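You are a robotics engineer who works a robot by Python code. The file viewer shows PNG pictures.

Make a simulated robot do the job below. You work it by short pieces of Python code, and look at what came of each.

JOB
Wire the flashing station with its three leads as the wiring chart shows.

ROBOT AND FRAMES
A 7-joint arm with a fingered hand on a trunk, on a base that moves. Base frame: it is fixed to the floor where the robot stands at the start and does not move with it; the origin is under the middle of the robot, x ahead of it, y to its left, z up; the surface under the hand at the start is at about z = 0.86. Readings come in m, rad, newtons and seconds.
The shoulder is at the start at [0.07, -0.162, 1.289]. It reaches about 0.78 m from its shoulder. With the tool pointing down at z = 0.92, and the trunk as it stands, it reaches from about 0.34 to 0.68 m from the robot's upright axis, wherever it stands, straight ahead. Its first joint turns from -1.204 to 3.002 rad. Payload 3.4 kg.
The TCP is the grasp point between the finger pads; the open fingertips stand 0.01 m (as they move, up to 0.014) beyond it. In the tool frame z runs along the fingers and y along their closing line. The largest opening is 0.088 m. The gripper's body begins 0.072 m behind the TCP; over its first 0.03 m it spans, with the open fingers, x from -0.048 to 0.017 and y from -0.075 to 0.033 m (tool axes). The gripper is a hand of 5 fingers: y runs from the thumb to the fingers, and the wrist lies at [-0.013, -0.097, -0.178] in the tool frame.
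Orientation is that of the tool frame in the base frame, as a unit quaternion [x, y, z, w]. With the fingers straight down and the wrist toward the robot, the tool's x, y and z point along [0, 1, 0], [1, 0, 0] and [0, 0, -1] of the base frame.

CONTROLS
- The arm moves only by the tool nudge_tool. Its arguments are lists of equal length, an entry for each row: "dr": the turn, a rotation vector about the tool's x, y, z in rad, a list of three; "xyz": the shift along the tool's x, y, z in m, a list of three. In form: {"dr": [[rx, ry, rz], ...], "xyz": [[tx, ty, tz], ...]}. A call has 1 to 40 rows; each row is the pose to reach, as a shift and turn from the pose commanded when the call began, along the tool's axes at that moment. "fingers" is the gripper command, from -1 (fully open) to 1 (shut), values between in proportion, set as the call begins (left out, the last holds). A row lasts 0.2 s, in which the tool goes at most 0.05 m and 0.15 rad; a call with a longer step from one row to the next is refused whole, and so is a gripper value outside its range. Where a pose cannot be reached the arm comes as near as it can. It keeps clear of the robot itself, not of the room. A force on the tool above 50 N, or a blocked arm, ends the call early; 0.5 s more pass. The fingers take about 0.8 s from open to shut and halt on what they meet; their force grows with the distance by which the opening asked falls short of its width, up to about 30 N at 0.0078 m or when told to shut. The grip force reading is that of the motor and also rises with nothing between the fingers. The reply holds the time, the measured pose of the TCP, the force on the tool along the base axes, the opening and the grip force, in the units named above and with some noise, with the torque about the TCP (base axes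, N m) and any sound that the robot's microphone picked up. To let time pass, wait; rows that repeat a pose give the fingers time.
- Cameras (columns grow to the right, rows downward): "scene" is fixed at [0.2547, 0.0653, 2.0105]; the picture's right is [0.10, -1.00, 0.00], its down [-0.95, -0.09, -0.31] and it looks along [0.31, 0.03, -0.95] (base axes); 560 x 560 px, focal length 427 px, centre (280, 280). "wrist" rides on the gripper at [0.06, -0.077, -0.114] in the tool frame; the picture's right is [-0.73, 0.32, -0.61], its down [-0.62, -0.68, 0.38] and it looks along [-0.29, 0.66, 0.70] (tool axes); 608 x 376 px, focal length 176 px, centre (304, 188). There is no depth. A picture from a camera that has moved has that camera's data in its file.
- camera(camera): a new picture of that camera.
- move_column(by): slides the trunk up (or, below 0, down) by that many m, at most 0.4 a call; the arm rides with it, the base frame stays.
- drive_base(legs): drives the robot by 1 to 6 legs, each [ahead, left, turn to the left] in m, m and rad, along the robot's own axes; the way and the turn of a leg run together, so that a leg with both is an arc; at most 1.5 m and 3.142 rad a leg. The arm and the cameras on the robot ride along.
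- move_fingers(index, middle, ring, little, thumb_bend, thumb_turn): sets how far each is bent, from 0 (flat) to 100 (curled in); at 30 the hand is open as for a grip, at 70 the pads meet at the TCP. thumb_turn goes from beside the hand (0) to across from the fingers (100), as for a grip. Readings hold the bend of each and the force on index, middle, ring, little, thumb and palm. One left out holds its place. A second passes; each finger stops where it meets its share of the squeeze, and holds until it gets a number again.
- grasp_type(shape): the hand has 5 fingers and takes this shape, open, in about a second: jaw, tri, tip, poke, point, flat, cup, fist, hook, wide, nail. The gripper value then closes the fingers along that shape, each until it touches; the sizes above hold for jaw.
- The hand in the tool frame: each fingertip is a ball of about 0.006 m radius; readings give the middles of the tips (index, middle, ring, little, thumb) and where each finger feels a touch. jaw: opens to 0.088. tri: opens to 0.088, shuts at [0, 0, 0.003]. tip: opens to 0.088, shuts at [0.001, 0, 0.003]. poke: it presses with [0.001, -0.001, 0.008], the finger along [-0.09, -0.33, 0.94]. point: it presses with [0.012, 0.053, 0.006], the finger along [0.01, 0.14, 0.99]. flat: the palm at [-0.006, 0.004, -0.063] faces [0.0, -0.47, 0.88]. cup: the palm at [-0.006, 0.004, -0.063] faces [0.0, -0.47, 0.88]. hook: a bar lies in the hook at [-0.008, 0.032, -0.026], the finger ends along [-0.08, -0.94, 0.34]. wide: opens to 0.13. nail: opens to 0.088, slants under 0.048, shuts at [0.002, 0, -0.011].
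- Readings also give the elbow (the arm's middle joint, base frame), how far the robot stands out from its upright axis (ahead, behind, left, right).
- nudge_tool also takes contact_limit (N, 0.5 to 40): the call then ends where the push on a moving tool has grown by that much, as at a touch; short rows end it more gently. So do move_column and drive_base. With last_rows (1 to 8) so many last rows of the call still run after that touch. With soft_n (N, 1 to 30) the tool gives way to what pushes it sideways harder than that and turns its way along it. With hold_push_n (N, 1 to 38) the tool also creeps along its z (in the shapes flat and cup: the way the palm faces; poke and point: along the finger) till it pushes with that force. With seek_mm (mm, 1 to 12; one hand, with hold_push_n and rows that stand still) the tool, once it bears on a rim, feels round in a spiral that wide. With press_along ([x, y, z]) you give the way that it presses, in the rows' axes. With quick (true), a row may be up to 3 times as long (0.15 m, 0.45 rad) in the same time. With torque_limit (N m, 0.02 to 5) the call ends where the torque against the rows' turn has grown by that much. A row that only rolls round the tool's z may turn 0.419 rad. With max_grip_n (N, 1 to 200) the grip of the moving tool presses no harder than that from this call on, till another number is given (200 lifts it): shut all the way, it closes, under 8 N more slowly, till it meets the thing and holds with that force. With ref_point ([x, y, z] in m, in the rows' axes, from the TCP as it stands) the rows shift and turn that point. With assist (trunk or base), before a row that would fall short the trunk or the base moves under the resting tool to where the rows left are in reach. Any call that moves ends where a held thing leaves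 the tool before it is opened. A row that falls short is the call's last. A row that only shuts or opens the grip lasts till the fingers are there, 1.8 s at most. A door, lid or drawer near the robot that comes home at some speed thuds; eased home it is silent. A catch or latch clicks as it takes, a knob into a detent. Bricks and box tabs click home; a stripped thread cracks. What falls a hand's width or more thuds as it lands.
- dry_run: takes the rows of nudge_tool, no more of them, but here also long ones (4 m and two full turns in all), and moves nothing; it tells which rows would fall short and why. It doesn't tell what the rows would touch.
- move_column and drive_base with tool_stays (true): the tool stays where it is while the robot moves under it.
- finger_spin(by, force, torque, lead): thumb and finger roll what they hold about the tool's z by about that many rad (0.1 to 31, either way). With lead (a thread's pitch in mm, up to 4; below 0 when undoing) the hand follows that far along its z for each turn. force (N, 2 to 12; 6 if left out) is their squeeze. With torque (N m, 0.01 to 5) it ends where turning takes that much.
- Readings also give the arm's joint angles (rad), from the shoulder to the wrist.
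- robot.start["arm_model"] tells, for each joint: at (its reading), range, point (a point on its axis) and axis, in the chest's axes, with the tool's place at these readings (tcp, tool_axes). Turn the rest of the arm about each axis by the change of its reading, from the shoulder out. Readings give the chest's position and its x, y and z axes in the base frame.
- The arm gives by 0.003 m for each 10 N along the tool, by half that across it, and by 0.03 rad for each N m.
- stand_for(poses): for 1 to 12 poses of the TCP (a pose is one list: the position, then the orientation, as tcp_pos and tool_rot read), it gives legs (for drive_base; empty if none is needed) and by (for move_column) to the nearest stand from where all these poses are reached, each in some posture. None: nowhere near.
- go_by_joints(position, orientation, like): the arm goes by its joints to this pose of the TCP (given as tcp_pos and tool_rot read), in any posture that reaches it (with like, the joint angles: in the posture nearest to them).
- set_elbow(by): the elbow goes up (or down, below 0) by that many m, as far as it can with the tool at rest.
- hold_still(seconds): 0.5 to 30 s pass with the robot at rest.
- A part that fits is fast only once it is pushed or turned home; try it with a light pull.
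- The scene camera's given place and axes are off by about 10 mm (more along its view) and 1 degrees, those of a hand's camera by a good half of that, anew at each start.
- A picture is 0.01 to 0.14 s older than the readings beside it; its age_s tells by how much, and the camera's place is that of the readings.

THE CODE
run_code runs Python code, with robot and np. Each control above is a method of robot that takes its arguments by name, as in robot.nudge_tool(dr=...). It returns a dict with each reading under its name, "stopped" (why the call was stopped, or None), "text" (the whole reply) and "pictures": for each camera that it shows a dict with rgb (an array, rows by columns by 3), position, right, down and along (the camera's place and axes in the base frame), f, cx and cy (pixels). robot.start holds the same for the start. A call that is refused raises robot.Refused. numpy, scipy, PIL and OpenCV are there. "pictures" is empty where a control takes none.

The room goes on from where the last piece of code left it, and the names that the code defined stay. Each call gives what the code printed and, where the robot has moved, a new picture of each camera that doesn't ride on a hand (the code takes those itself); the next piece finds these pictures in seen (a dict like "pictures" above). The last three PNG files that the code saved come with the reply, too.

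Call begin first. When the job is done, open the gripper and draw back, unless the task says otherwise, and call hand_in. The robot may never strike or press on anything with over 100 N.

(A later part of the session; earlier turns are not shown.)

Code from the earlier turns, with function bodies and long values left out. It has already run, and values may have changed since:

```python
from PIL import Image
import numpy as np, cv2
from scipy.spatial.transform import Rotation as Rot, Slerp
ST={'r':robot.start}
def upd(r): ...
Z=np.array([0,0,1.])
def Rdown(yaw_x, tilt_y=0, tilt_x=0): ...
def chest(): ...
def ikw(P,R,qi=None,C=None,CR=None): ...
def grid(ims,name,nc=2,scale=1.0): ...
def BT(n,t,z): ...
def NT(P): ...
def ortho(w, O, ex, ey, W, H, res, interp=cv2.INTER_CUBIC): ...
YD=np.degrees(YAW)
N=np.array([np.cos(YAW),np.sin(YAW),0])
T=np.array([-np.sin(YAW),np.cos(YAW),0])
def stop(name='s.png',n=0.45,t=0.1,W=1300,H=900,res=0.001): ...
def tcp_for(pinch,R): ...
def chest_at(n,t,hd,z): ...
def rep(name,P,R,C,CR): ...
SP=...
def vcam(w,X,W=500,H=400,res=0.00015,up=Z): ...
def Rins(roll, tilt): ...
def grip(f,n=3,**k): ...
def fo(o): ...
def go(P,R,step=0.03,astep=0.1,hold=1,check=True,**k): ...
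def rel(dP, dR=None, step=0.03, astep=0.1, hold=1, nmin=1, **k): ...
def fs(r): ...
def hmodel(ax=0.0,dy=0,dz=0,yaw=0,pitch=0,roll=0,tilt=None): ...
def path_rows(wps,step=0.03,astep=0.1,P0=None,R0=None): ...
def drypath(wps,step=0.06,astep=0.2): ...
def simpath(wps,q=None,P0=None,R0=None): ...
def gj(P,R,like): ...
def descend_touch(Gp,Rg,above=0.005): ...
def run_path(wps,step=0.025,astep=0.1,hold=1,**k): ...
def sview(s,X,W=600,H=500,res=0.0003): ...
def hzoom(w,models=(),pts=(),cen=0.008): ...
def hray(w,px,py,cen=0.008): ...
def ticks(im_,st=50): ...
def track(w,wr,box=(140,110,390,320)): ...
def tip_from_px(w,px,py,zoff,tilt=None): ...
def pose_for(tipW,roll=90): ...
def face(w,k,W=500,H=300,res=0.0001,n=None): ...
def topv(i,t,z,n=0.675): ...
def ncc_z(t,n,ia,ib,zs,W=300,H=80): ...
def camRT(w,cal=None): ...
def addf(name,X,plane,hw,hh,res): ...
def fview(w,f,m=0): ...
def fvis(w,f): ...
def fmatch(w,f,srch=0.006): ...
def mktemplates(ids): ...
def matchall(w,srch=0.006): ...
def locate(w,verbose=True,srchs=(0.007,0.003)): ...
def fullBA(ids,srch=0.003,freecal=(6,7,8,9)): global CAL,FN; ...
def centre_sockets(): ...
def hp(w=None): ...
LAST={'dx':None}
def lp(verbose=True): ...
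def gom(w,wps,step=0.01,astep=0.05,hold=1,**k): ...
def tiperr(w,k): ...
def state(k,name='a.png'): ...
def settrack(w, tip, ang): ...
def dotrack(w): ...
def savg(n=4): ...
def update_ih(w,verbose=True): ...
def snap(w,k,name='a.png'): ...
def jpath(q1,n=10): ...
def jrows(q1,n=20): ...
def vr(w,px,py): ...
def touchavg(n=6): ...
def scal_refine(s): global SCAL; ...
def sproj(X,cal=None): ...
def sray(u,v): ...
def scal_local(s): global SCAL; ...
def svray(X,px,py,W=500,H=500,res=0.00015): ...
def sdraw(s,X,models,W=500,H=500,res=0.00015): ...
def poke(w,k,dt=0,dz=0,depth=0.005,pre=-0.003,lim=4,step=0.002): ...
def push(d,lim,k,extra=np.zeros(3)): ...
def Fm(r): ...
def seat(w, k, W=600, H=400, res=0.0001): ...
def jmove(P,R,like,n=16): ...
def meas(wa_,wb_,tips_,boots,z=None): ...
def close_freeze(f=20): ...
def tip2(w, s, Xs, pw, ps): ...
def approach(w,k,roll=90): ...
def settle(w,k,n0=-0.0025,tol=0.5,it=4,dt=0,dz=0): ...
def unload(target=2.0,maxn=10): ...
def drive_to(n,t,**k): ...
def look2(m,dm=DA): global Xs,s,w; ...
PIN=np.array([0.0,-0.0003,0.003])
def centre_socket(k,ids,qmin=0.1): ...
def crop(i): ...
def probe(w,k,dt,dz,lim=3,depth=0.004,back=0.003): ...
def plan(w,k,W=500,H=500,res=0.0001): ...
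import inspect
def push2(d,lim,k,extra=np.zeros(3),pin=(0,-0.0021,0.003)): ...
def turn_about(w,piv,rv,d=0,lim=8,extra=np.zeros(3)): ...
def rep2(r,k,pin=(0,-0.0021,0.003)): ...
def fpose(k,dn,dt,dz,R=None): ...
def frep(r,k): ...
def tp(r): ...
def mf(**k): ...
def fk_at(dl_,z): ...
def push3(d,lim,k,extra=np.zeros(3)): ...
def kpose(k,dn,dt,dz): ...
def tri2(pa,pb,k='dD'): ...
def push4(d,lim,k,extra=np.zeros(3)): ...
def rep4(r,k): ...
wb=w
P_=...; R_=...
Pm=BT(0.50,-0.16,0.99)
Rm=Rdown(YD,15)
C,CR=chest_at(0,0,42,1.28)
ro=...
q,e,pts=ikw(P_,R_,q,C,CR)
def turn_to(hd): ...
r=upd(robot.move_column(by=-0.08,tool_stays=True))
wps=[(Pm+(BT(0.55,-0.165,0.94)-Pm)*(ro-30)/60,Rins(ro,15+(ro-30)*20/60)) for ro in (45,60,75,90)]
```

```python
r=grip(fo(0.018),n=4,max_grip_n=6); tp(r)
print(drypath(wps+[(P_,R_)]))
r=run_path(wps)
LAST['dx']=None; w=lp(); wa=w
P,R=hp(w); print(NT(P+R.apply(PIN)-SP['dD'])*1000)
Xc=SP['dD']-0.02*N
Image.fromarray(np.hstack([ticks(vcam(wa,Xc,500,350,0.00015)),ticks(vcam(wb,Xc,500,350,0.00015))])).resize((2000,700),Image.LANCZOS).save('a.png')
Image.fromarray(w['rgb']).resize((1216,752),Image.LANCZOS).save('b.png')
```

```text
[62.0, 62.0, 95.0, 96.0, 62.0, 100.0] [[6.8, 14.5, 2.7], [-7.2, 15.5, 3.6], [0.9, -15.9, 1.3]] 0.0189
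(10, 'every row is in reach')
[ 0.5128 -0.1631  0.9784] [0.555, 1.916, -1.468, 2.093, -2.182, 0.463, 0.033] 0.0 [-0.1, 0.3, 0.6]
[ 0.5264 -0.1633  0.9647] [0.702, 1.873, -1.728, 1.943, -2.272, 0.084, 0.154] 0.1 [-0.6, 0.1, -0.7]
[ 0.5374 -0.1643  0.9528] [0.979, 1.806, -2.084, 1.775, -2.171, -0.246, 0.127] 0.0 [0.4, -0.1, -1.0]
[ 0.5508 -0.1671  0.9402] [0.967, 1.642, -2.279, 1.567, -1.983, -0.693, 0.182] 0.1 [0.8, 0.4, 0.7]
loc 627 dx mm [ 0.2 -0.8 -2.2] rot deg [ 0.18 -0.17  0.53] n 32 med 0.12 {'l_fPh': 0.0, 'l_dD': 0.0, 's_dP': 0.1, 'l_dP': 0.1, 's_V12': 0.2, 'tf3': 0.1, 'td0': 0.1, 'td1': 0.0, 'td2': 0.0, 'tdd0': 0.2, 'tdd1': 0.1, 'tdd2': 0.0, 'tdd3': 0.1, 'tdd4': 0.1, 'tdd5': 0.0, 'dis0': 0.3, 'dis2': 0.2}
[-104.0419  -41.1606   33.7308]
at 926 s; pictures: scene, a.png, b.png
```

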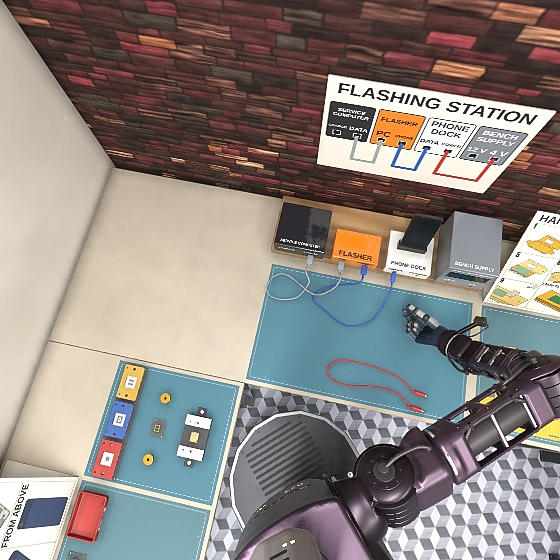

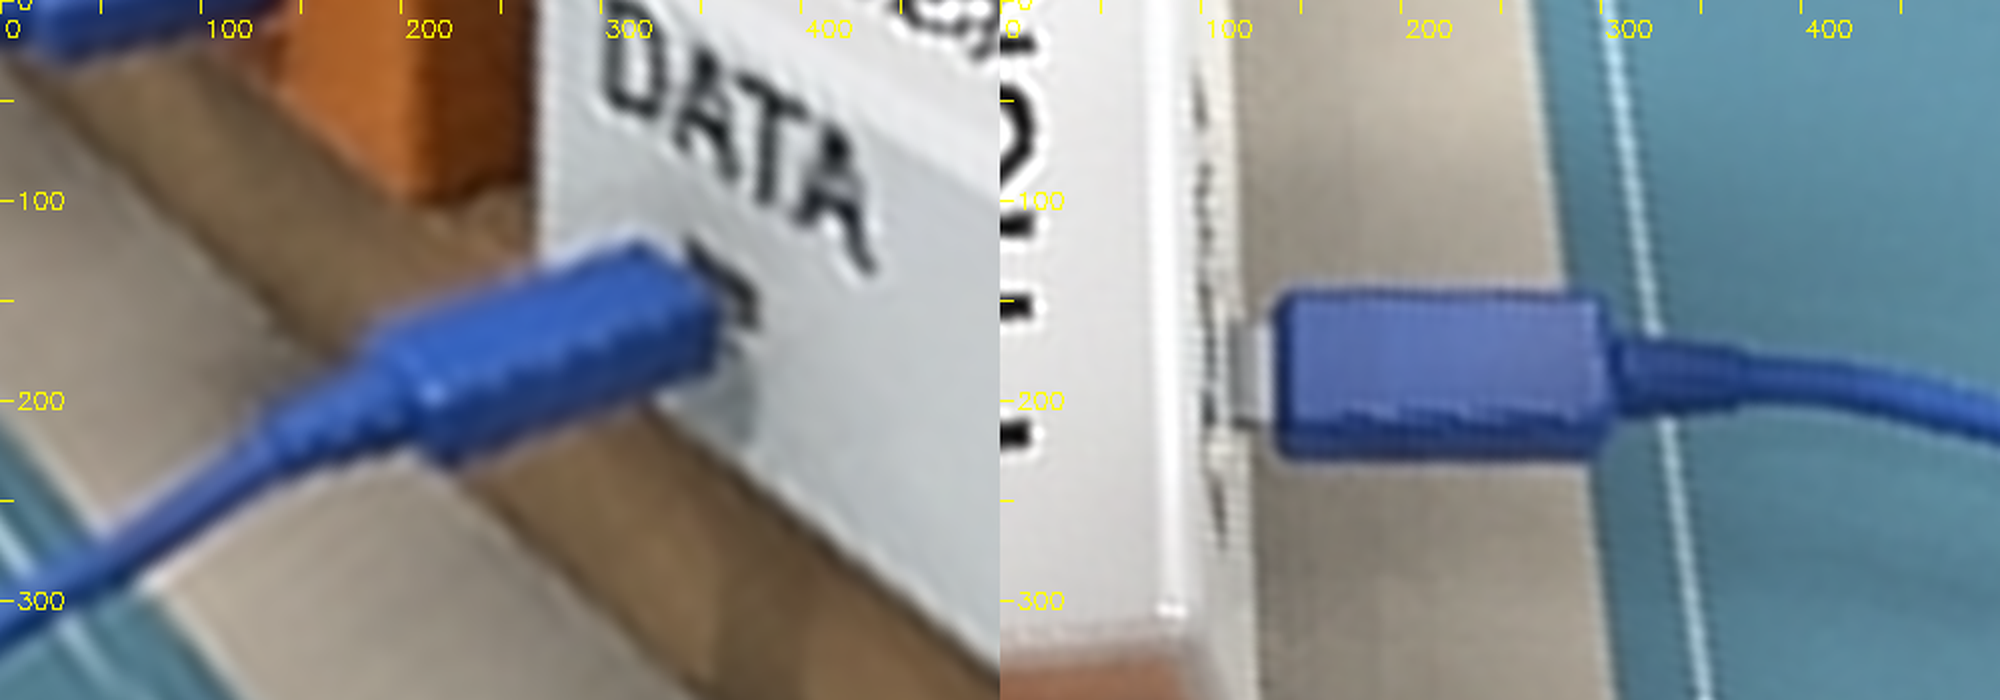

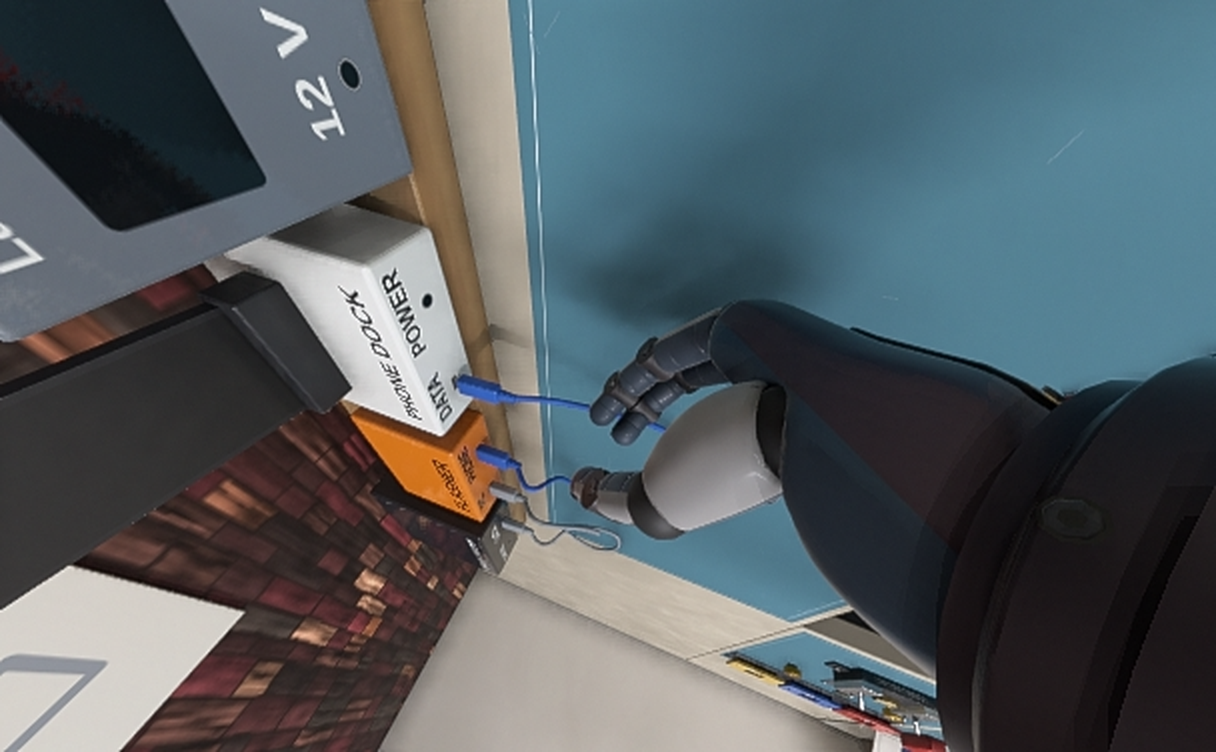

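```python
be=tri2((131,222),(369,188))
bb=tri2((197,199),(307,187))
ax=(SP['dD']-be); ax/=np.linalg.norm(ax); print(NT(ax))
yw=np.degrees(np.arctan2(ax@T,ax@N)); pt=np.degrees(np.arcsin(ax[2])); print(yw,pt)
Rg=Rot.from_rotvec(np.radians(yw)*Z)*Rot.from_rotvec(-np.radians(pt)*T)*Rins(90,35)
Gp=SP['dD']-0.0175*ax
zt=Rg.apply([0,0,1])
simpath([(tcp_for(Gp-0.03*zt,Rg),Rg),(tcp_for(Gp,Rg),Rg)])
r=gom(w,[(tcp_for(Gp-0.035*zt-0.01*T+0.012*Z,Rg),Rg)],step=0.015,hold=1); w=lp(False)
r=gom(w,[(tcp_for(Gp-0.022*zt-0.008*T+0.001*Z,Rg),Rg)],step=0.004,hold=2,contact_limit=2); w=lp(); fs(r)
P,R=hp(w); print(NT(P+R.apply(PIN)-Gp)*1000)
Image.fromarray(ticks(hzoom(w,pts=[SP['dD'],Gp,be]))).save('a.png')
Image.fromarray(w['rgb']).resize((1216,752),Image.LANCZOS).save('b.png')
```

```text
[-38.5   2.2  -3.8] [0.35 0.35]
[-28.4   1.5  -2.6] [0.21 0.21]
[ 0.9936 -0.0556  0.0982]
-3.2042707823719887 5.637226193931023
[ 0.9   1.35 -2.32  1.24 -1.71 -0.83  0.16] 0.0 elbow [ 0.4  -0.26  1.23] wrist [ 0.49 -0.28  0.99]
[ 0.95  1.32 -2.3   1.22 -1.72 -0.76  0.18] 0.0 elbow [ 0.41 -0.25  1.23] wrist [ 0.51 -0.26  0.99]
STOPPED stopped in row 6: the force on the tool changed by as much a [-0.7, -0.3, 0.4]
loc 630 dx mm [-0.2  0.5 -1.1] rot deg [ 0.16 -0.21  0.48] n 25 med 0.09 {'l_fPh': 0.2, 'l_dD': 0.1, 's_dP': 0.1, 'l_dP': 0.1, 's_V12': 0.2, 'td0': 0.1, 'td1': 0.1, 'td2': 0.0, 'tdd0': 0.1, 'tdd1': 0.1, 'tdd2': 0.1, 'tdd3': 0.2, 'tdd4': 0.1, 'tdd5': 0.1, 'dis0': 0.3}
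{'opening': 0.0188, 'grip_force': 0.2, 'finger forces': [0.0, 0.6, 0.0, 0.0, 0.1, 0.1], 'contact_force': [-0.7, -0.3, 0.4], 'mean force': None} [0.0068, 0.0145, 0.0027] [0.0009, -0.0159, 0.0013] [('touch', [None, [-0.0075, 0.0452, -0.0272], None, None, None])]
[-15.9954 -28.2116   2.3403]
at 929 s; pictures: scene, a.png, b.png
```

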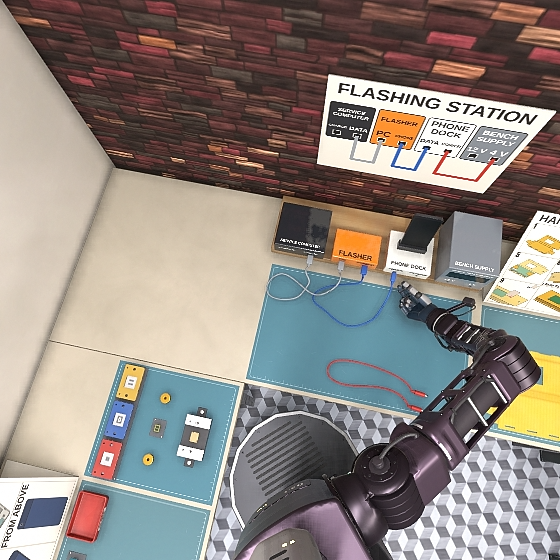

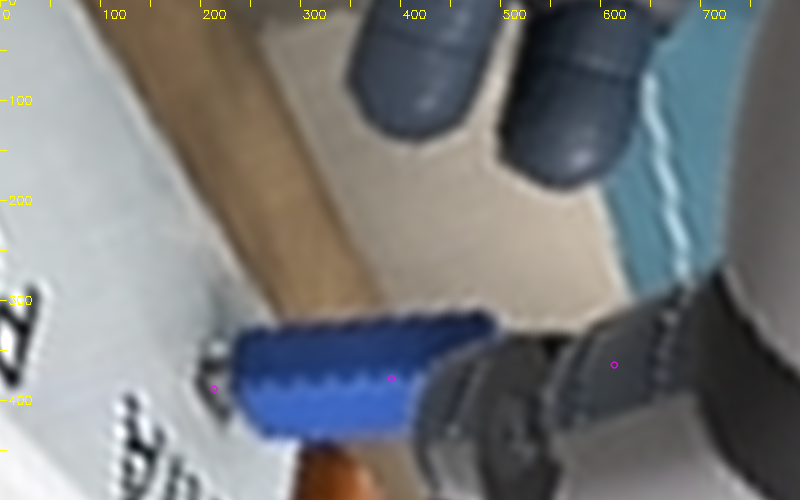

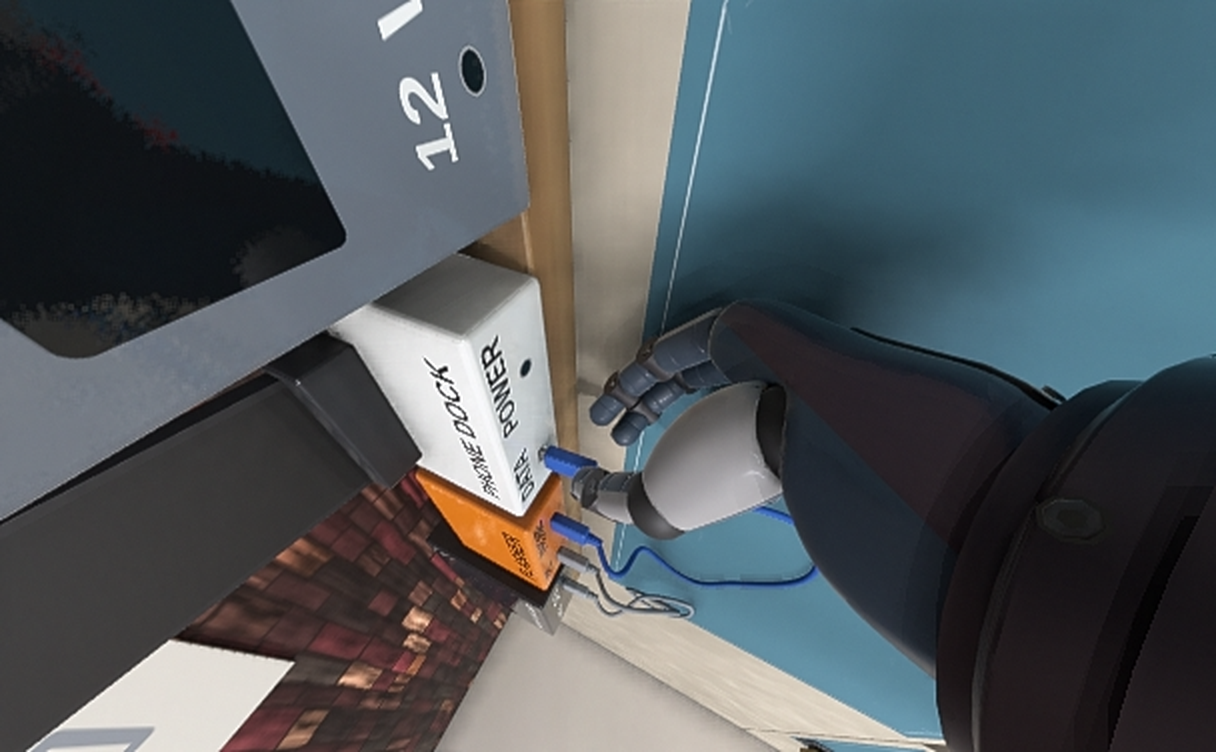

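```python
Rg=Rot.from_rotvec(np.radians(-3)*Z)*Rins(88,35)
Gp=SP['dD']+BT(-0.0178,0.0008,0.0005)
zt=Rg.apply([0,0,1])
r=gom(w,[(tcp_for(Gp-0.018*zt-0.008*T+0.001*Z,Rg),Rg)],step=0.003,astep=0.03,hold=2); w=lp(False); P,R=hp(w); print(NT(P+R.apply(PIN)-Gp)*1000,r['finger forces'])
r=gom(w,[(tcp_for(Gp-0.003*zt-0.006*T+0.0005*Z,Rg),Rg),(tcp_for(Gp,Rg),Rg)],step=0.003,hold=2,contact_limit=2); w=lp(); fs(r)
P,R=hp(w); print(NT(P+R.apply(PIN)-Gp)*1000)
Image.fromarray(ticks(hzoom(w,pts=[SP['dD'],Gp,be]))).save('a.png')
s=savg(); Image.fromarray(sview(s,SP['dD']-0.02*N,600,600,0.00015)).save('b.png')
```

```text
[-11.0114 -23.2186   1.9303] [0.2, 0.0, 0.1, 0.1, 0.1, 0.0]
loc 632 dx mm [-0.8 -1.8 -2.8] rot deg [ 0.13 -0.05  0.46] n 23 med 0.08 {'s_dP': 0.0, 'tf1': 0.1, 'tf2': 0.1, 'tf3': 0.0, 'td0': 0.0, 'td1': 0.0, 'td2': 0.1, 'tdd0': 0.0, 'tdd1': 0.1, 'tdd2': 0.0, 'tdd3': 0.0, 'tdd4': 0.0, 'tdd5': 0.1, 'tff0': 0.1, 'tff1': 0.1}
{'opening': 0.0193, 'grip_force': 0.1, 'finger forces': [0.0, 0.0, 0.0, 0.0, 0.0, 0.1], 'contact_force': [0.7, -0.1, 0.1], 'mean force': [0.08, -0.18, 0.0]} [0.0068, 0.0145, 0.0027] [0.0009, -0.0159, 0.0013] []
[-0.5909  1.5476 -0.6805]
at 933 s; pictures: scene, a.png, b.png
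```

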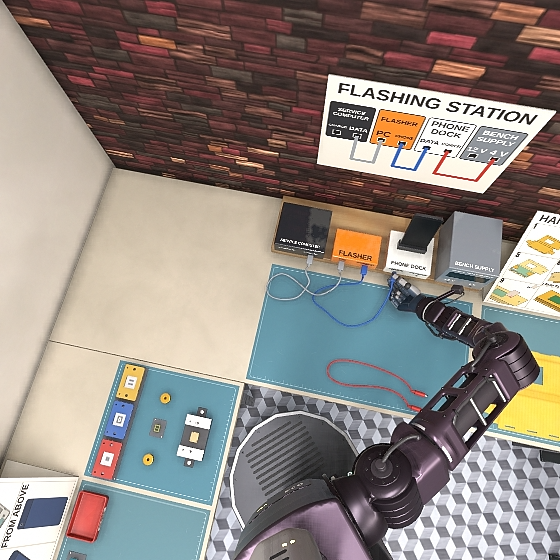

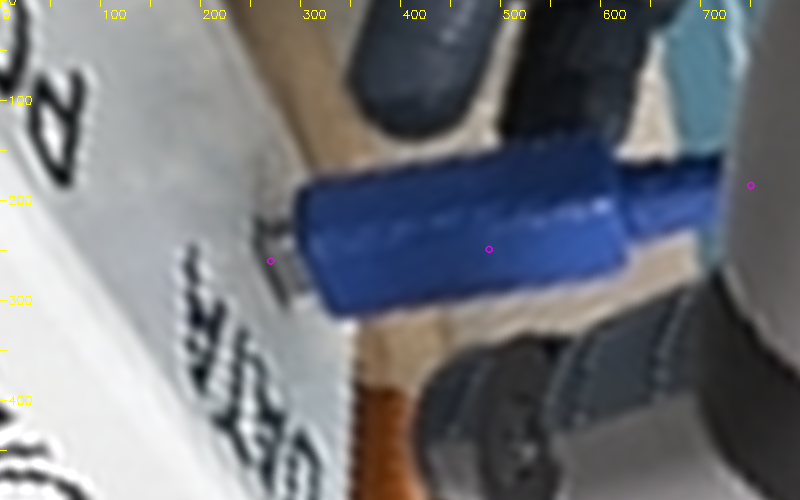

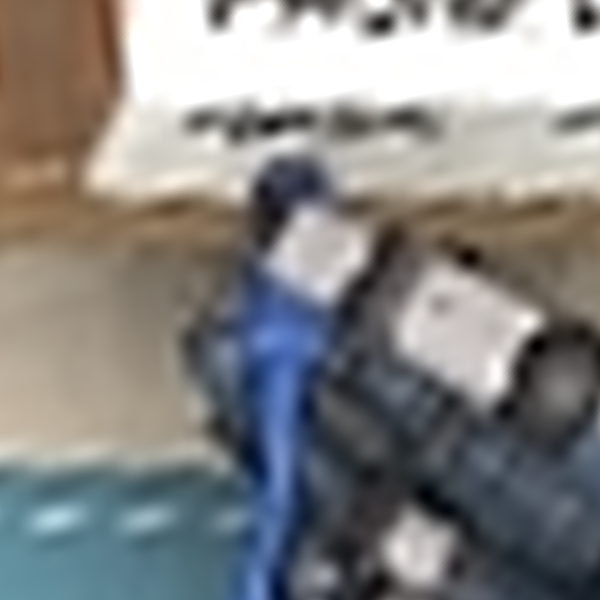

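```python
Gp=SP['dD']+BT(-0.0165,0.0009,0.0)
r=gom(w,[(tcp_for(Gp,Rg),Rg)],step=0.002,hold=2,contact_limit=2); w=lp(False); P,R=hp(w); print(NT(P+R.apply(PIN)-Gp)*1000)
r=grip(1,n=5,max_grip_n=5); tp(r); print(r['finger forces'],Fm(r),r.get('touch'))
w=lp(False); i1=ticks(hzoom(w,pts=[SP['dD']]))
r=grip(1,n=4,max_grip_n=14); tp(r); print(r['finger forces'],Fm(r),r.get('touch'))
w=lp(False); i2=ticks(hzoom(w,pts=[SP['dD']]))
Image.fromarray(np.hstack([i1,i2])).save('a.png')
```

```text
[-0.1446 -0.4072 -0.2918]
[68.0, 68.0, 100.0, 100.0, 69.0, 100.0] [[6.4, 7.9, 2.9], [-6.9, 7.6, 4.2], [0.1, -8.8, 3.6]] 0.003
[1.8, 2.8, 0.0, 0.0, 5.1, 0.0] [ 0.029  -0.2382  0.28  ] [[0.0071, 0.0044, 0.0026], [-0.007, 0.004, 0.0022], None, None, [-0.0001, -0.0039, 0.003]]
[69.0, 69.0, 100.0, 100.0, 69.0, 100.0] [[7.5, 6.8, 3.0], [-7.2, 6.4, 2.9], [-0.1, -8.5, 1.5]] 0.0032
[6.1, 7.0, 0.1, 0.0, 13.7, 0.0] [ 0.7989 -0.3559  1.24  ] [[0.0069, 0.0043, 0.0027], [-0.0063, 0.0044, 0.0031], None, None, [0.0, -0.0043, 0.003]]
at 936 s; pictures: scene, a.png
```

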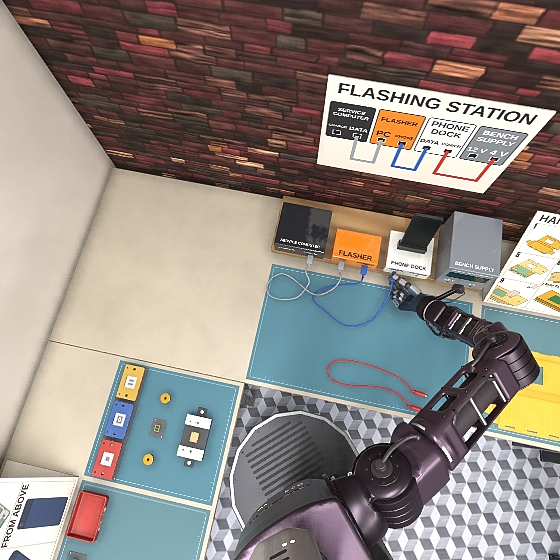

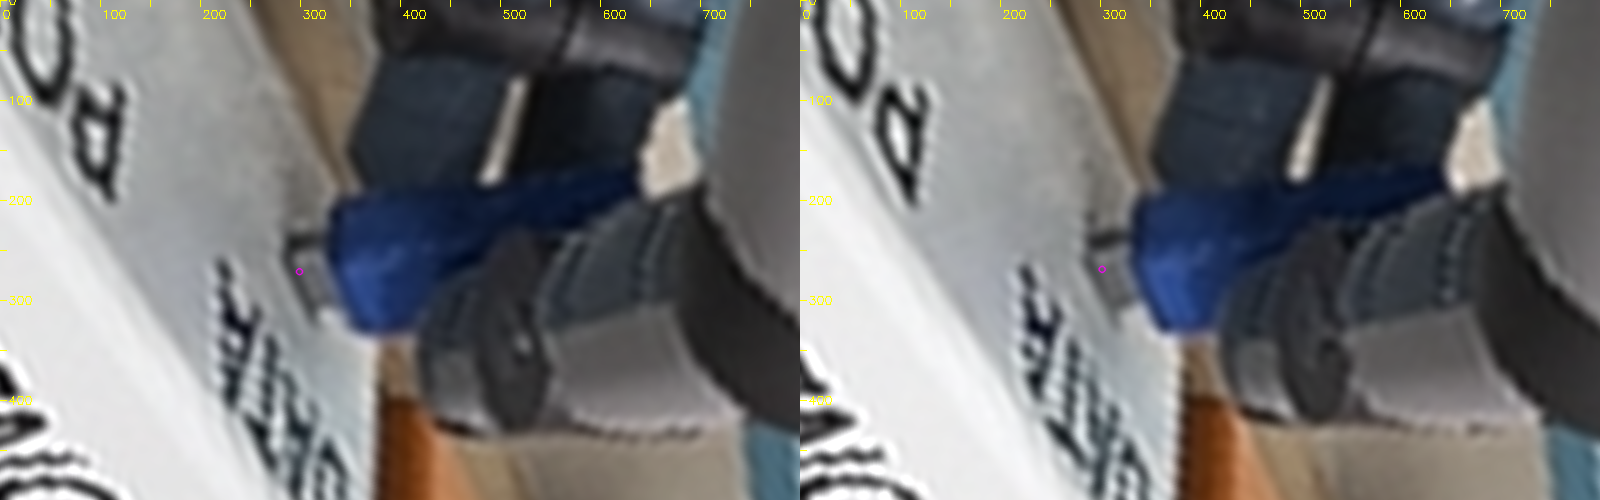

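```python
r=grip(1,n=4,max_grip_n=24); tp(r); print(r['finger forces'],Fm(r),r.get('touch'))
r=upd(robot.move_fingers(little=100)); tp(r); print(r['finger forces'],Fm(r))
w=lp(False); FK=PIN.copy()
ims=[seat(w,'dD',600,300)]
r=turn_about(w,SP['dD'],2.5*Z+1.5*N,d=0.0,lim=6); w=rep4(r,'dD'); ims.append(seat(w,'dD',600,300))
w,r=push4(0.003,9,'dD'); ims.append(seat(w,'dD',600,300))
w,r=push4(0.002,7,'dD'); ims.append(seat(w,'dD',600,300))
grid(ims,'a.png',2)
```

```text
[69.0, 69.0, 100.0, 100.0, 69.0, 100.0] [[7.5, 6.8, 3.0], [-7.1, 7.1, 4.3], [-0.5, -7.9, 1.2]] 0.0012
[11.4, 12.0, 0.0, 0.1, 22.7, 0.1] [0.4244 0.0719 0.26  ] [[0.0069, 0.0043, 0.003], [-0.0071, 0.0047, 0.0027], None, None, [-0.0004, -0.0047, 0.0033]]
[69.0, 70.0, 100.0, 100.0, 69.0, 100.0] [[5.8, 7.0, 1.9], [-6.6, 6.2, 2.8], [0.2, -7.9, 1.6]] 0.001
[10.9, 11.3, 0.0, 0.1, 23.3, 0.0] [ 0.5873 -0.1903  0.91  ]
F [-0.6  0.5 -0.3] [11.5, 11.9, 0.0, 0.0, 22.8, 0.0] [] idx [-12.4  -4.8  -6.3] thumb [-17.   -1.6   8.6] FK [-16.4  -0.4   1. ]
F [-5.6  0.7 -1.8] [12.4, 12.6, 0.0, 0.0, 23.1, 0.0] [] idx [-11.7  -5.3  -5.9] thumb [-16.5  -2.1   9. ] FK [-15.8  -1.    1.4]
F [-8.4  1.2 -0.8] [12.1, 13.2, 0.0, 0.0, 23.8, 0.0] [] idx [-11.3  -5.9  -6.1] thumb [-16.   -2.7   8.8] FK [-15.4  -1.6   1.2]
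at 943 s; pictures: scene, a.png
```

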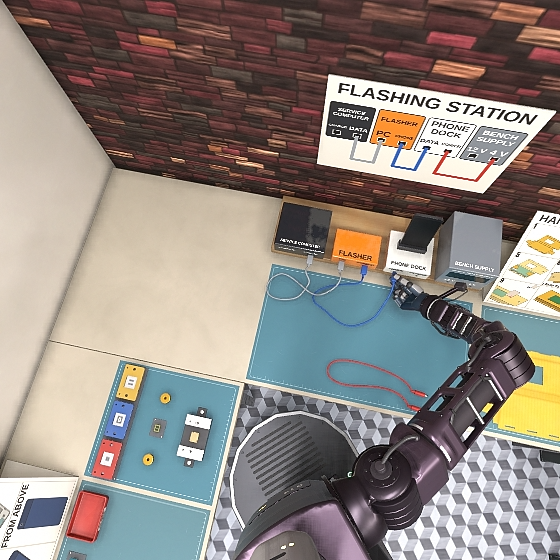

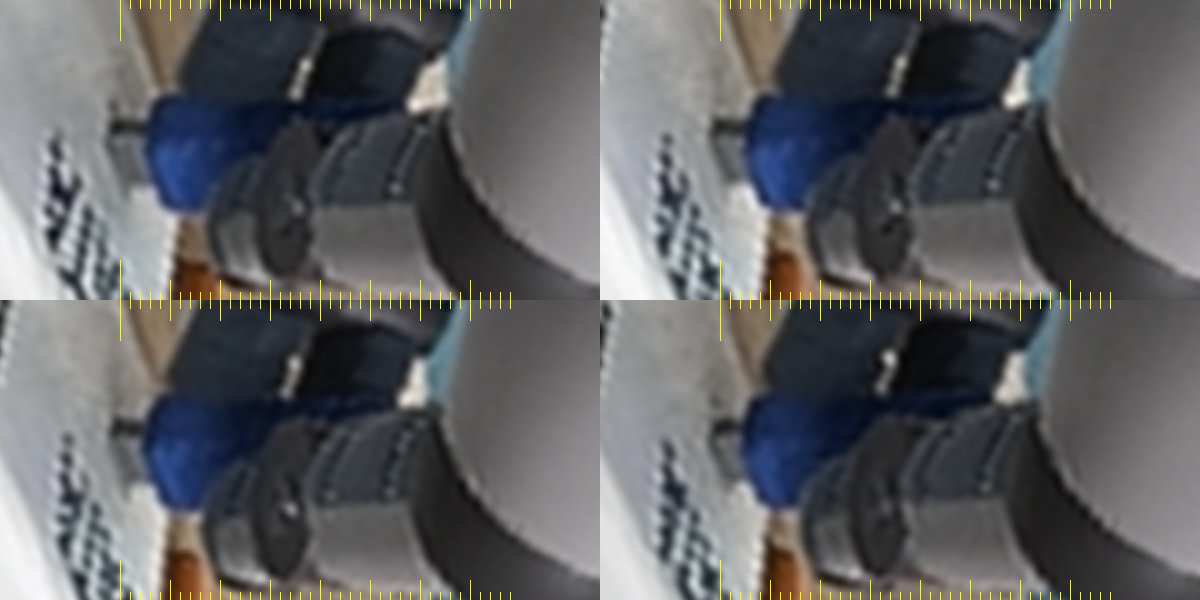

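```python
ims=[]
for i in range(4):
    P,R=hp(w); e=NT(P+R.apply(FK)-SP['dD'])
    w,r=push4(0.0018,7,'dD',extra=-0.8*np.clip(e[1],-.0012,.0012)*T-0.7*np.clip(e[2]-0.0003,-.001,.001)*Z); ims.append(seat(w,'dD',600,300))
    f=Fm(r)
    if f[0]<-17 or abs(f[1])>4 or abs(f[2])>4: break
while len(ims)<4: ims.append(ims[-1]*0)
grid(ims,'a.png',2)
```

```text
F [-11.6   0.3   0.4] [11.6, 13.5, 0.1, 0.0, 25.1, 0.1] [] idx [-10.6  -5.5  -6.7] thumb [-16.3  -1.2   8.8] FK [-14.7  -1.1   0.6]
F [-9.5 -0.4  0.6] [11.6, 13.1, 0.0, 0.0, 25.1, 0.0] ['heard: snap'] idx [-7.8 -4.7 -6.8] thumb [-13.5  -0.4   8.6] FK [-11.9  -0.3   0.4]
F [-12.5  -1.1  -0.1] [13.1, 13.3, 0.0, 0.0, 25.3, 0.0] [] idx [-7.4 -4.7 -6.7] thumb [-12.6   0.    7. ] FK [-11.5  -0.4   0.6]
F [-15.6  -1.5   1.5] [14.7, 13.2, 0.0, 0.0, 26.7, 0.0] [] idx [-7.1 -4.6 -7.1] thumb [-12.4  -0.5   7.8] FK [-11.2  -0.3   0.1]
at 947 s; pictures: scene, a.png
```

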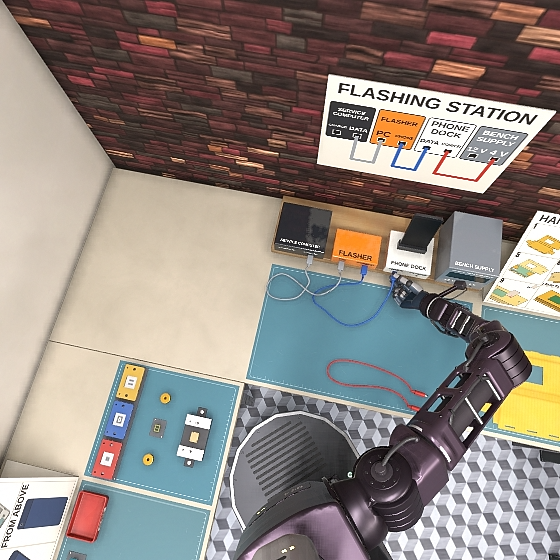

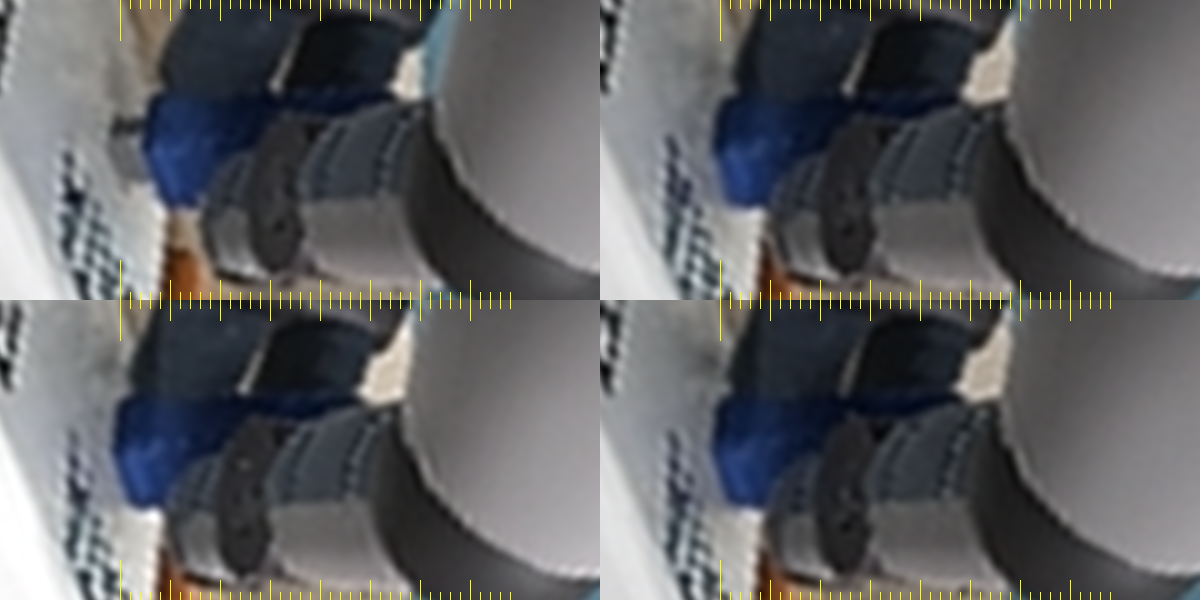

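```python
unload(2.5)
r=upd(robot.hold_still(seconds=0.6)); w=rep4(r,'dD'); ims=[seat(w,'dD',600,300)]
r=rel(0.001*N,step=0.001,hold=1); print(Fm(r))
r=grip(fo(0.017),n=5,max_grip_n=6); tp(r); print(r['finger forces'],Fm(r))
w=lp(False); ims.append(seat(w,'dD',600,300)); P,R=hp(w); zt=R.apply([0,0,1])
r=gom(w,[(P-0.004*zt-0.006*T+0.0005*Z,R),(P-0.022*zt-0.008*T+0.002*Z,R),(P-0.04*zt-0.01*T+0.015*Z,R)],step=0.004,hold=1,contact_limit=3)
w=lp(False); ims.append(seat(w,'dD',600,300)); ims.append(plan(w,'dD',600,300,0.00015))
grid(ims,'a.png',2)
```

```text
[[-15.4, -2.4, 1.1], [-9.8, -1.6, 0.1], [-5.5, -1.7, 1.1], [0.4, -2.3, 1.2], [1.6, -2.2, 1.7], [3.3, -2.0, 1.4]]
F [ 3.4 -1.7  1.8] [11.1, 11.0, 0.1, 0.0, 23.8, 0.0] [] idx [-9.1 -4.4 -6.8] thumb [-12.6  -1.5   8. ] FK [-13.2  -0.    0.4]
[ 2.6873 -1.385  -0.4   ]
[63.0, 62.0, 96.0, 97.0, 62.0, 100.0] [[7.6, 14.0, 2.9], [-7.8, 15.0, 2.4], [-0.1, -16.2, 1.9]] 0.0178
[0.1, 0.0, 0.1, 0.0, 0.1, 0.0] [ 0.2806 -0.3184 -0.22  ]
at 962 s; pictures: scene, a.png
```

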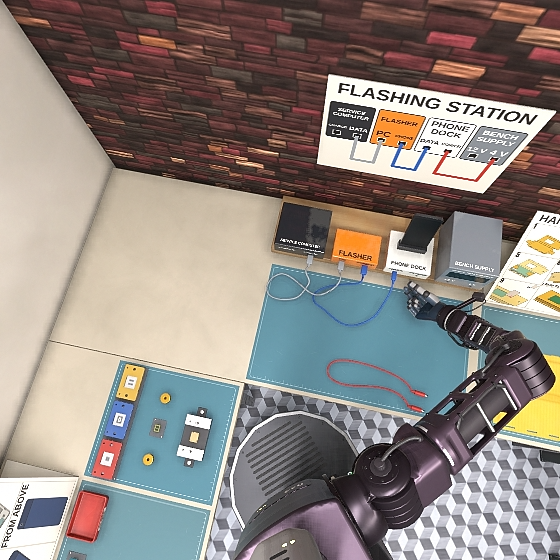

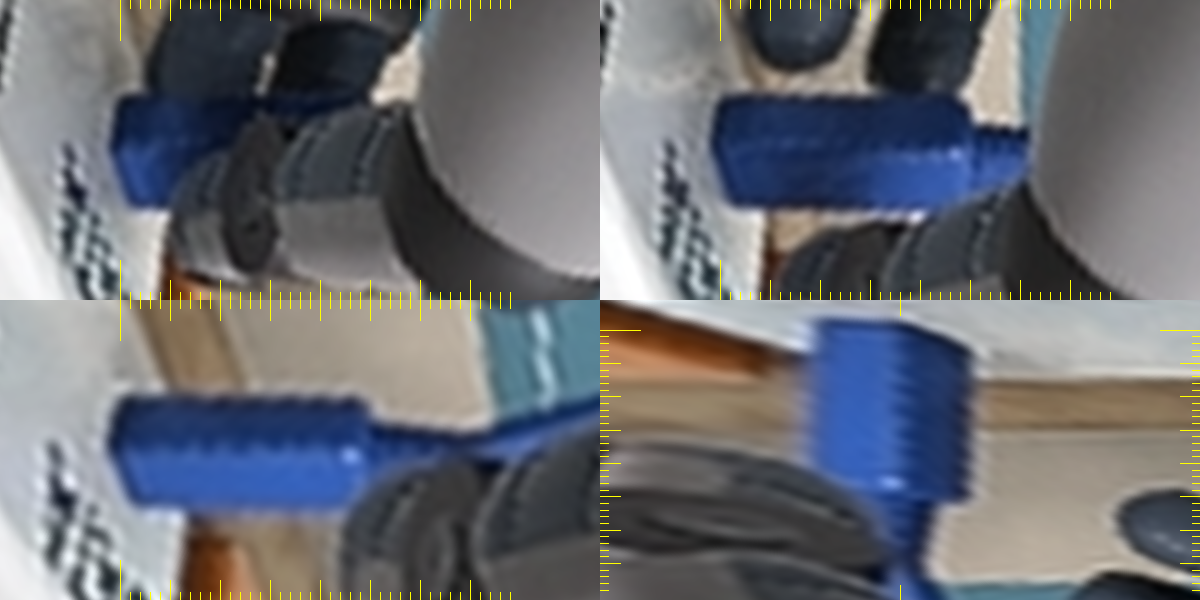

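```python
R_=Rins(90,35)
r=go(BT(0.54,-0.19,0.935),R_,step=0.02); w1=lp()
r=go(BT(0.52,-0.26,0.935),R_,step=0.025); w2=lp(); print(r['joint angles'])
def front(w,k,W=300,H=300,res=0.0001):
    im_=ortho(w,SP[k],-T,-Z,W,H,res,cv2.INTER_LANCZOS4)[0].copy()
    for j in range(-14,15):
        x=int(round((W-1)/2+j*0.001/res)); L=25 if j==0 else (14 if j%5==0 else 6)
        cv2.line(im_,(x,0),(x,L),(255,255,0),1); cv2.line(im_,(x,H-L),(x,H),(255,255,0),1)
        y=int(round((H-1)/2+j*0.001/res)); cv2.line(im_,(0,y),(L,y),(255,255,0),1); cv2.line(im_,(W-L,y),(W,y),(255,255,0),1)
    return im_
grid([front(w_,k) for w_ in (w1,w2) for k in ('dP','V12','V4')],'a.png',3)
Image.fromarray(w2['rgb']).resize((1216,752),Image.LANCZOS).save('b.png')
```

```text
loc 660 dx mm [ 0.8 -1.  -3.1] rot deg [ 0.13 -0.05  0.42] n 31 med 0.11 {'l_fPh': 0.1, 'l_dD': 0.0, 's_dP': 0.1, 'l_dP': 0.0, 's_V12': 0.1, 'l_V12': 0.2, 'td0': 0.1, 'td1': 0.1, 'td2': 0.1, 'tdd1': 0.0, 'tdd2': 0.0, 'tdd3': 0.2, 'tdd4': 0.2, 'tdd5': 0.1, 'dis0': 0.2, 'dis2': 0.1}
loc 662 dx mm [ 1.7 -1.1 -2.1] rot deg [ 0.16 -0.12  0.41] n 28 med 0.12 {'l_fPh': 0.1, 'l_dD': 0.1, 's_dP': 0.2, 'l_dP': 0.1, 's_V12': 0.1, 'l_V12': 0.0, 's_V4': 0.2, 'l_V4': 0.1, 'td2': 0.1, 'mTR': 0.2, 'tdd5': 0.1, 'sup0': 0.1, 'dis0': 0.0, 'dis1': 0.2, 'dis2': 0.1}
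[0.565, 1.574, -2.239, 1.312, -1.93, -1.098, 0.26]
at 965 s; pictures: scene, a.png, b.png
```

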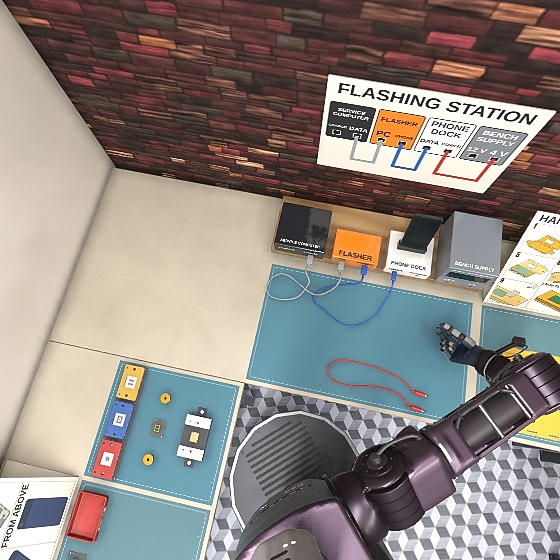

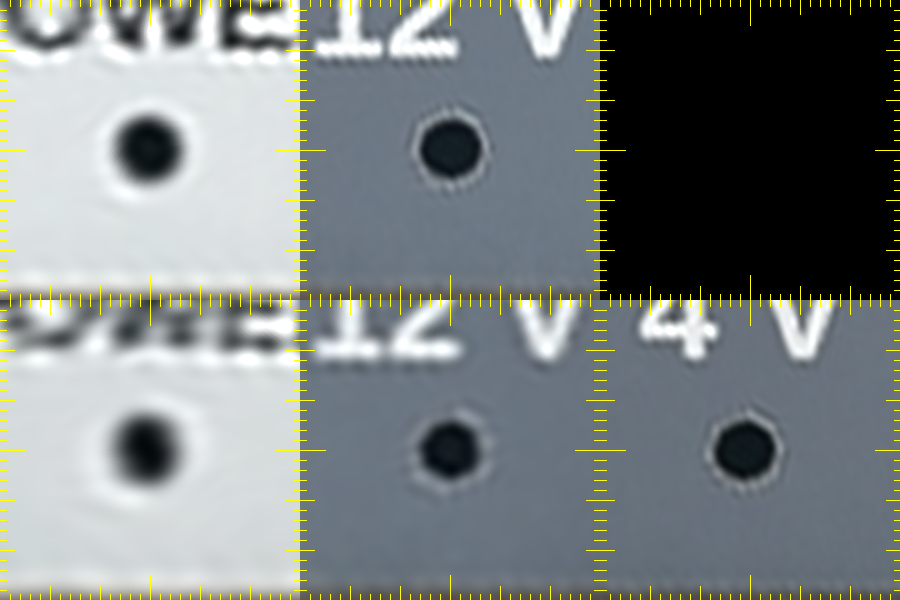

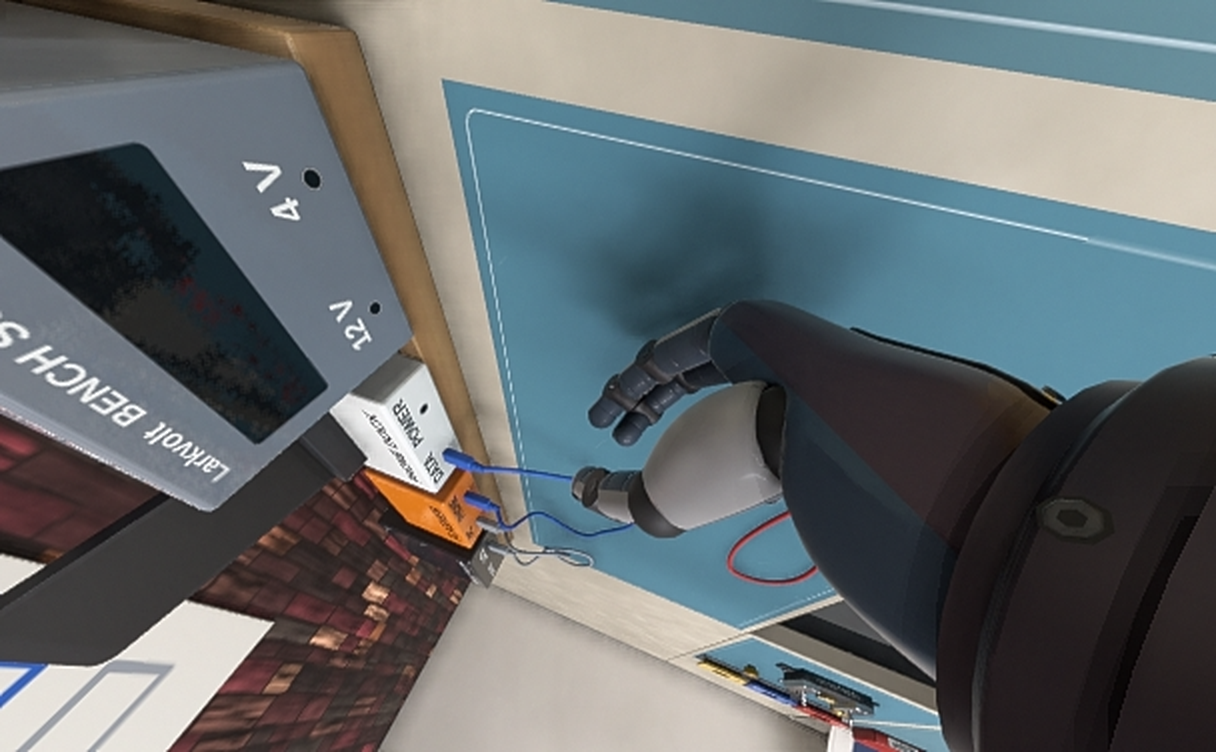

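```python
SP['V4']=SP['V4']+0.0005*T
s=stop('s.png',0.42,-0.18,1000,800,0.0005)
wps=[(BT(0.50,-0.24,0.97),Rins(60,25)),(BT(0.48,-0.23,0.98),Rins(30,15)),(BT(0.45,-0.23,0.98),Rdown(-30,8,0)),(BT(0.40,-0.22,0.96),Rdown(-65,5)),(BT(0.36,-0.21,0.92),Rdown(-100,5)),(BT(0.353,-0.235,0.868),Rdown(-100,5)),(BT(0.315,-0.23,0.868),Rdown(-105,5))]
simpath(wps); print(ST['r']['chest position'])
for hd in (35,45,55,65):
    for zc in (1.2,1.3,1.38):
        C,CR=chest_at(0,0,hd,zc); rep((hd,zc,'red2'),BT(0.315,-0.23,0.868),Rdown(-105,5),C,CR); rep((hd,zc,'V4'),SP['V4']-0.02*N,Rdown(YD,10),C,CR)
```

```text
[ 0.56  1.96 -1.82  1.84 -2.3  -0.21  0.14] 0.0 elbow [ 0.32 -0.34  1.38] wrist [ 0.41 -0.33  1.13]
[ 0.18  2.03 -1.31  2.14 -2.27  0.49  0.09] 0.0 elbow [ 0.34 -0.3   1.41] wrist [ 0.42 -0.23  1.17]
[-0.27  1.84 -0.61  2.12 -1.84  1.35  0.23] 0.0001 elbow [ 0.39 -0.28  1.36] wrist [ 0.45 -0.13  1.15]
[-0.22  1.78 -0.68  2.02 -1.46  1.27  0.5 ] 0.0 elbow [ 0.39 -0.29  1.34] wrist [ 0.47 -0.14  1.14]
[-0.22  1.73 -0.84  1.91 -1.15  0.98  0.72] 0.0 elbow [ 0.39 -0.29  1.33] wrist [ 0.46 -0.19  1.1 ]
[-0.26  1.58 -0.87  1.75 -1.21  0.97  0.65] 0.0 elbow [ 0.38 -0.3   1.28] wrist [ 0.45 -0.21  1.04]
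[-0.31  1.62 -0.93  1.87 -1.19  0.8   0.73] 0.0 elbow [ 0.38 -0.3   1.29] wrist [ 0.41 -0.22  1.04]
[0.0033, -0.0058, 1.3024]
(35, 1.2, 'red2') 10 0.38 [ 1.54  0.39  2.18  2.11  1.19  1.03 -1.32] [0.46 0.01 1.17]
(35, 1.2, 'V4') 7 0.3 [ 1.85  0.66  2.27  1.38  0.16  0.27 -1.72] [ 0.46 -0.07  1.25]
(35, 1.3, 'red2') 12 0.56 [ 0.71  1.62 -1.91  1.85 -1.22  0.85  0.72] [ 0.36 -0.3   1.29]
(35, 1.3, 'V4') 6 0.42 [ 1.16  1.42 -2.05  1.14  1.15 -0.99  2.47] [ 0.4  -0.26  1.26]
(35, 1.38, 'red2') 8 0.62 [ 0.2   1.37 -1.49  1.56 -1.16  0.8   0.62] [ 0.37 -0.28  1.29]
(35, 1.38, 'V4') 11 0.6 [ 0.76  1.16 -1.84  0.75  1.29 -0.81  2.4 ] [ 0.41 -0.21  1.27]
(45, 1.2, 'red2') 10 0.43 [ 0.03  2.01 -1.53  2.09 -0.75  0.64  0.31] [ 0.4  -0.23  1.31]
(45, 1.2, 'V4') 12 0.44 [ 0.46  1.84 -1.4   1.37  1.31 -0.98  2.41] [ 0.4  -0.25  1.25]
(45, 1.3, 'red2') 8 0.38 [ 0.76  1.71 -2.18  1.83 -0.99  0.67  0.5 ] [ 0.4  -0.25  1.3 ]
(45, 1.3, 'V4') 8 0.59 [ 0.41  1.57 -1.5   1.13 -1.86  0.83 -0.65] [ 0.42 -0.22  1.28]
(45, 1.38, 'red2') 12 0.76 [ 0.25  1.42 -1.81  1.53 -0.72  0.57  0.29] [ 0.41 -0.22  1.31]
(45, 1.38, 'V4') 9 0.59 [ 0.59  1.27 -1.98  0.74  1.59 -0.63  2.39] [ 0.43 -0.18  1.28]
(55, 1.2, 'red2') 10 0.48 [-0.67  1.98 -1.4   2.03  0.37  0.54 -0.78] [ 0.46 -0.1   1.27]
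(55, 1.2, 'V4') 12 0.65 [-0.14  1.92 -1.48  1.32 -1.28  0.47 -0.82] [ 0.44 -0.14  1.28]
(55, 1.3, 'red2') 4 0.39 [ 0.43  1.68 -2.18  1.77 -0.35  0.48 -0.07] [ 0.44 -0.18  1.3 ]
(55, 1.3, 'V4') 6 0.89 [ 0.11  1.61 -1.64  1.07 -1.46  0.52 -0.7 ] [ 0.45 -0.16  1.29]
(55, 1.38, 'red2') 7 0.9 [-0.12  1.4  -1.66  1.48 -0.2   0.51 -0.16] [ 0.43 -0.17  1.3 ]
(55, 1.38, 'V4') 9 0.61 [ 0.01  1.29 -1.55  0.64 -1.29  0.53 -0.9 ] [ 0.43 -0.15  1.27]
(65, 1.2, 'red2') 10 0.57 [-0.37  1.83 -1.86  1.95  0.53  0.63 -0.97] [ 0.47 -0.07  1.25]
(65, 1.2, 'V4') 12 0.64 [-0.09  1.83 -1.93  1.22 -0.45  0.28 -1.43] [ 0.46 -0.08  1.25]
(65, 1.3, 'red2') 6 0.65 [-0.17  1.56 -1.92  1.69  0.49  0.56 -0.81] [ 0.46 -0.09  1.27]
(65, 1.3, 'V4') 11 0.8 [-0.26  1.52 -1.76  0.95 -0.5   0.29 -1.28] [ 0.46 -0.09  1.26]
(65, 1.38, 'red2') 7 0.6 [-0.55  1.32 -1.38  1.39  0.18  0.57 -0.5 ] [ 0.43 -0.12  1.29]
(65, 1.38, 'V4') 12 0.31 [-0.53  0.87  0.81  0.34  0.43 -0.85  1.77] [ 0.39 -0.13  1.21]
at 965 s; pictures: s.png
```

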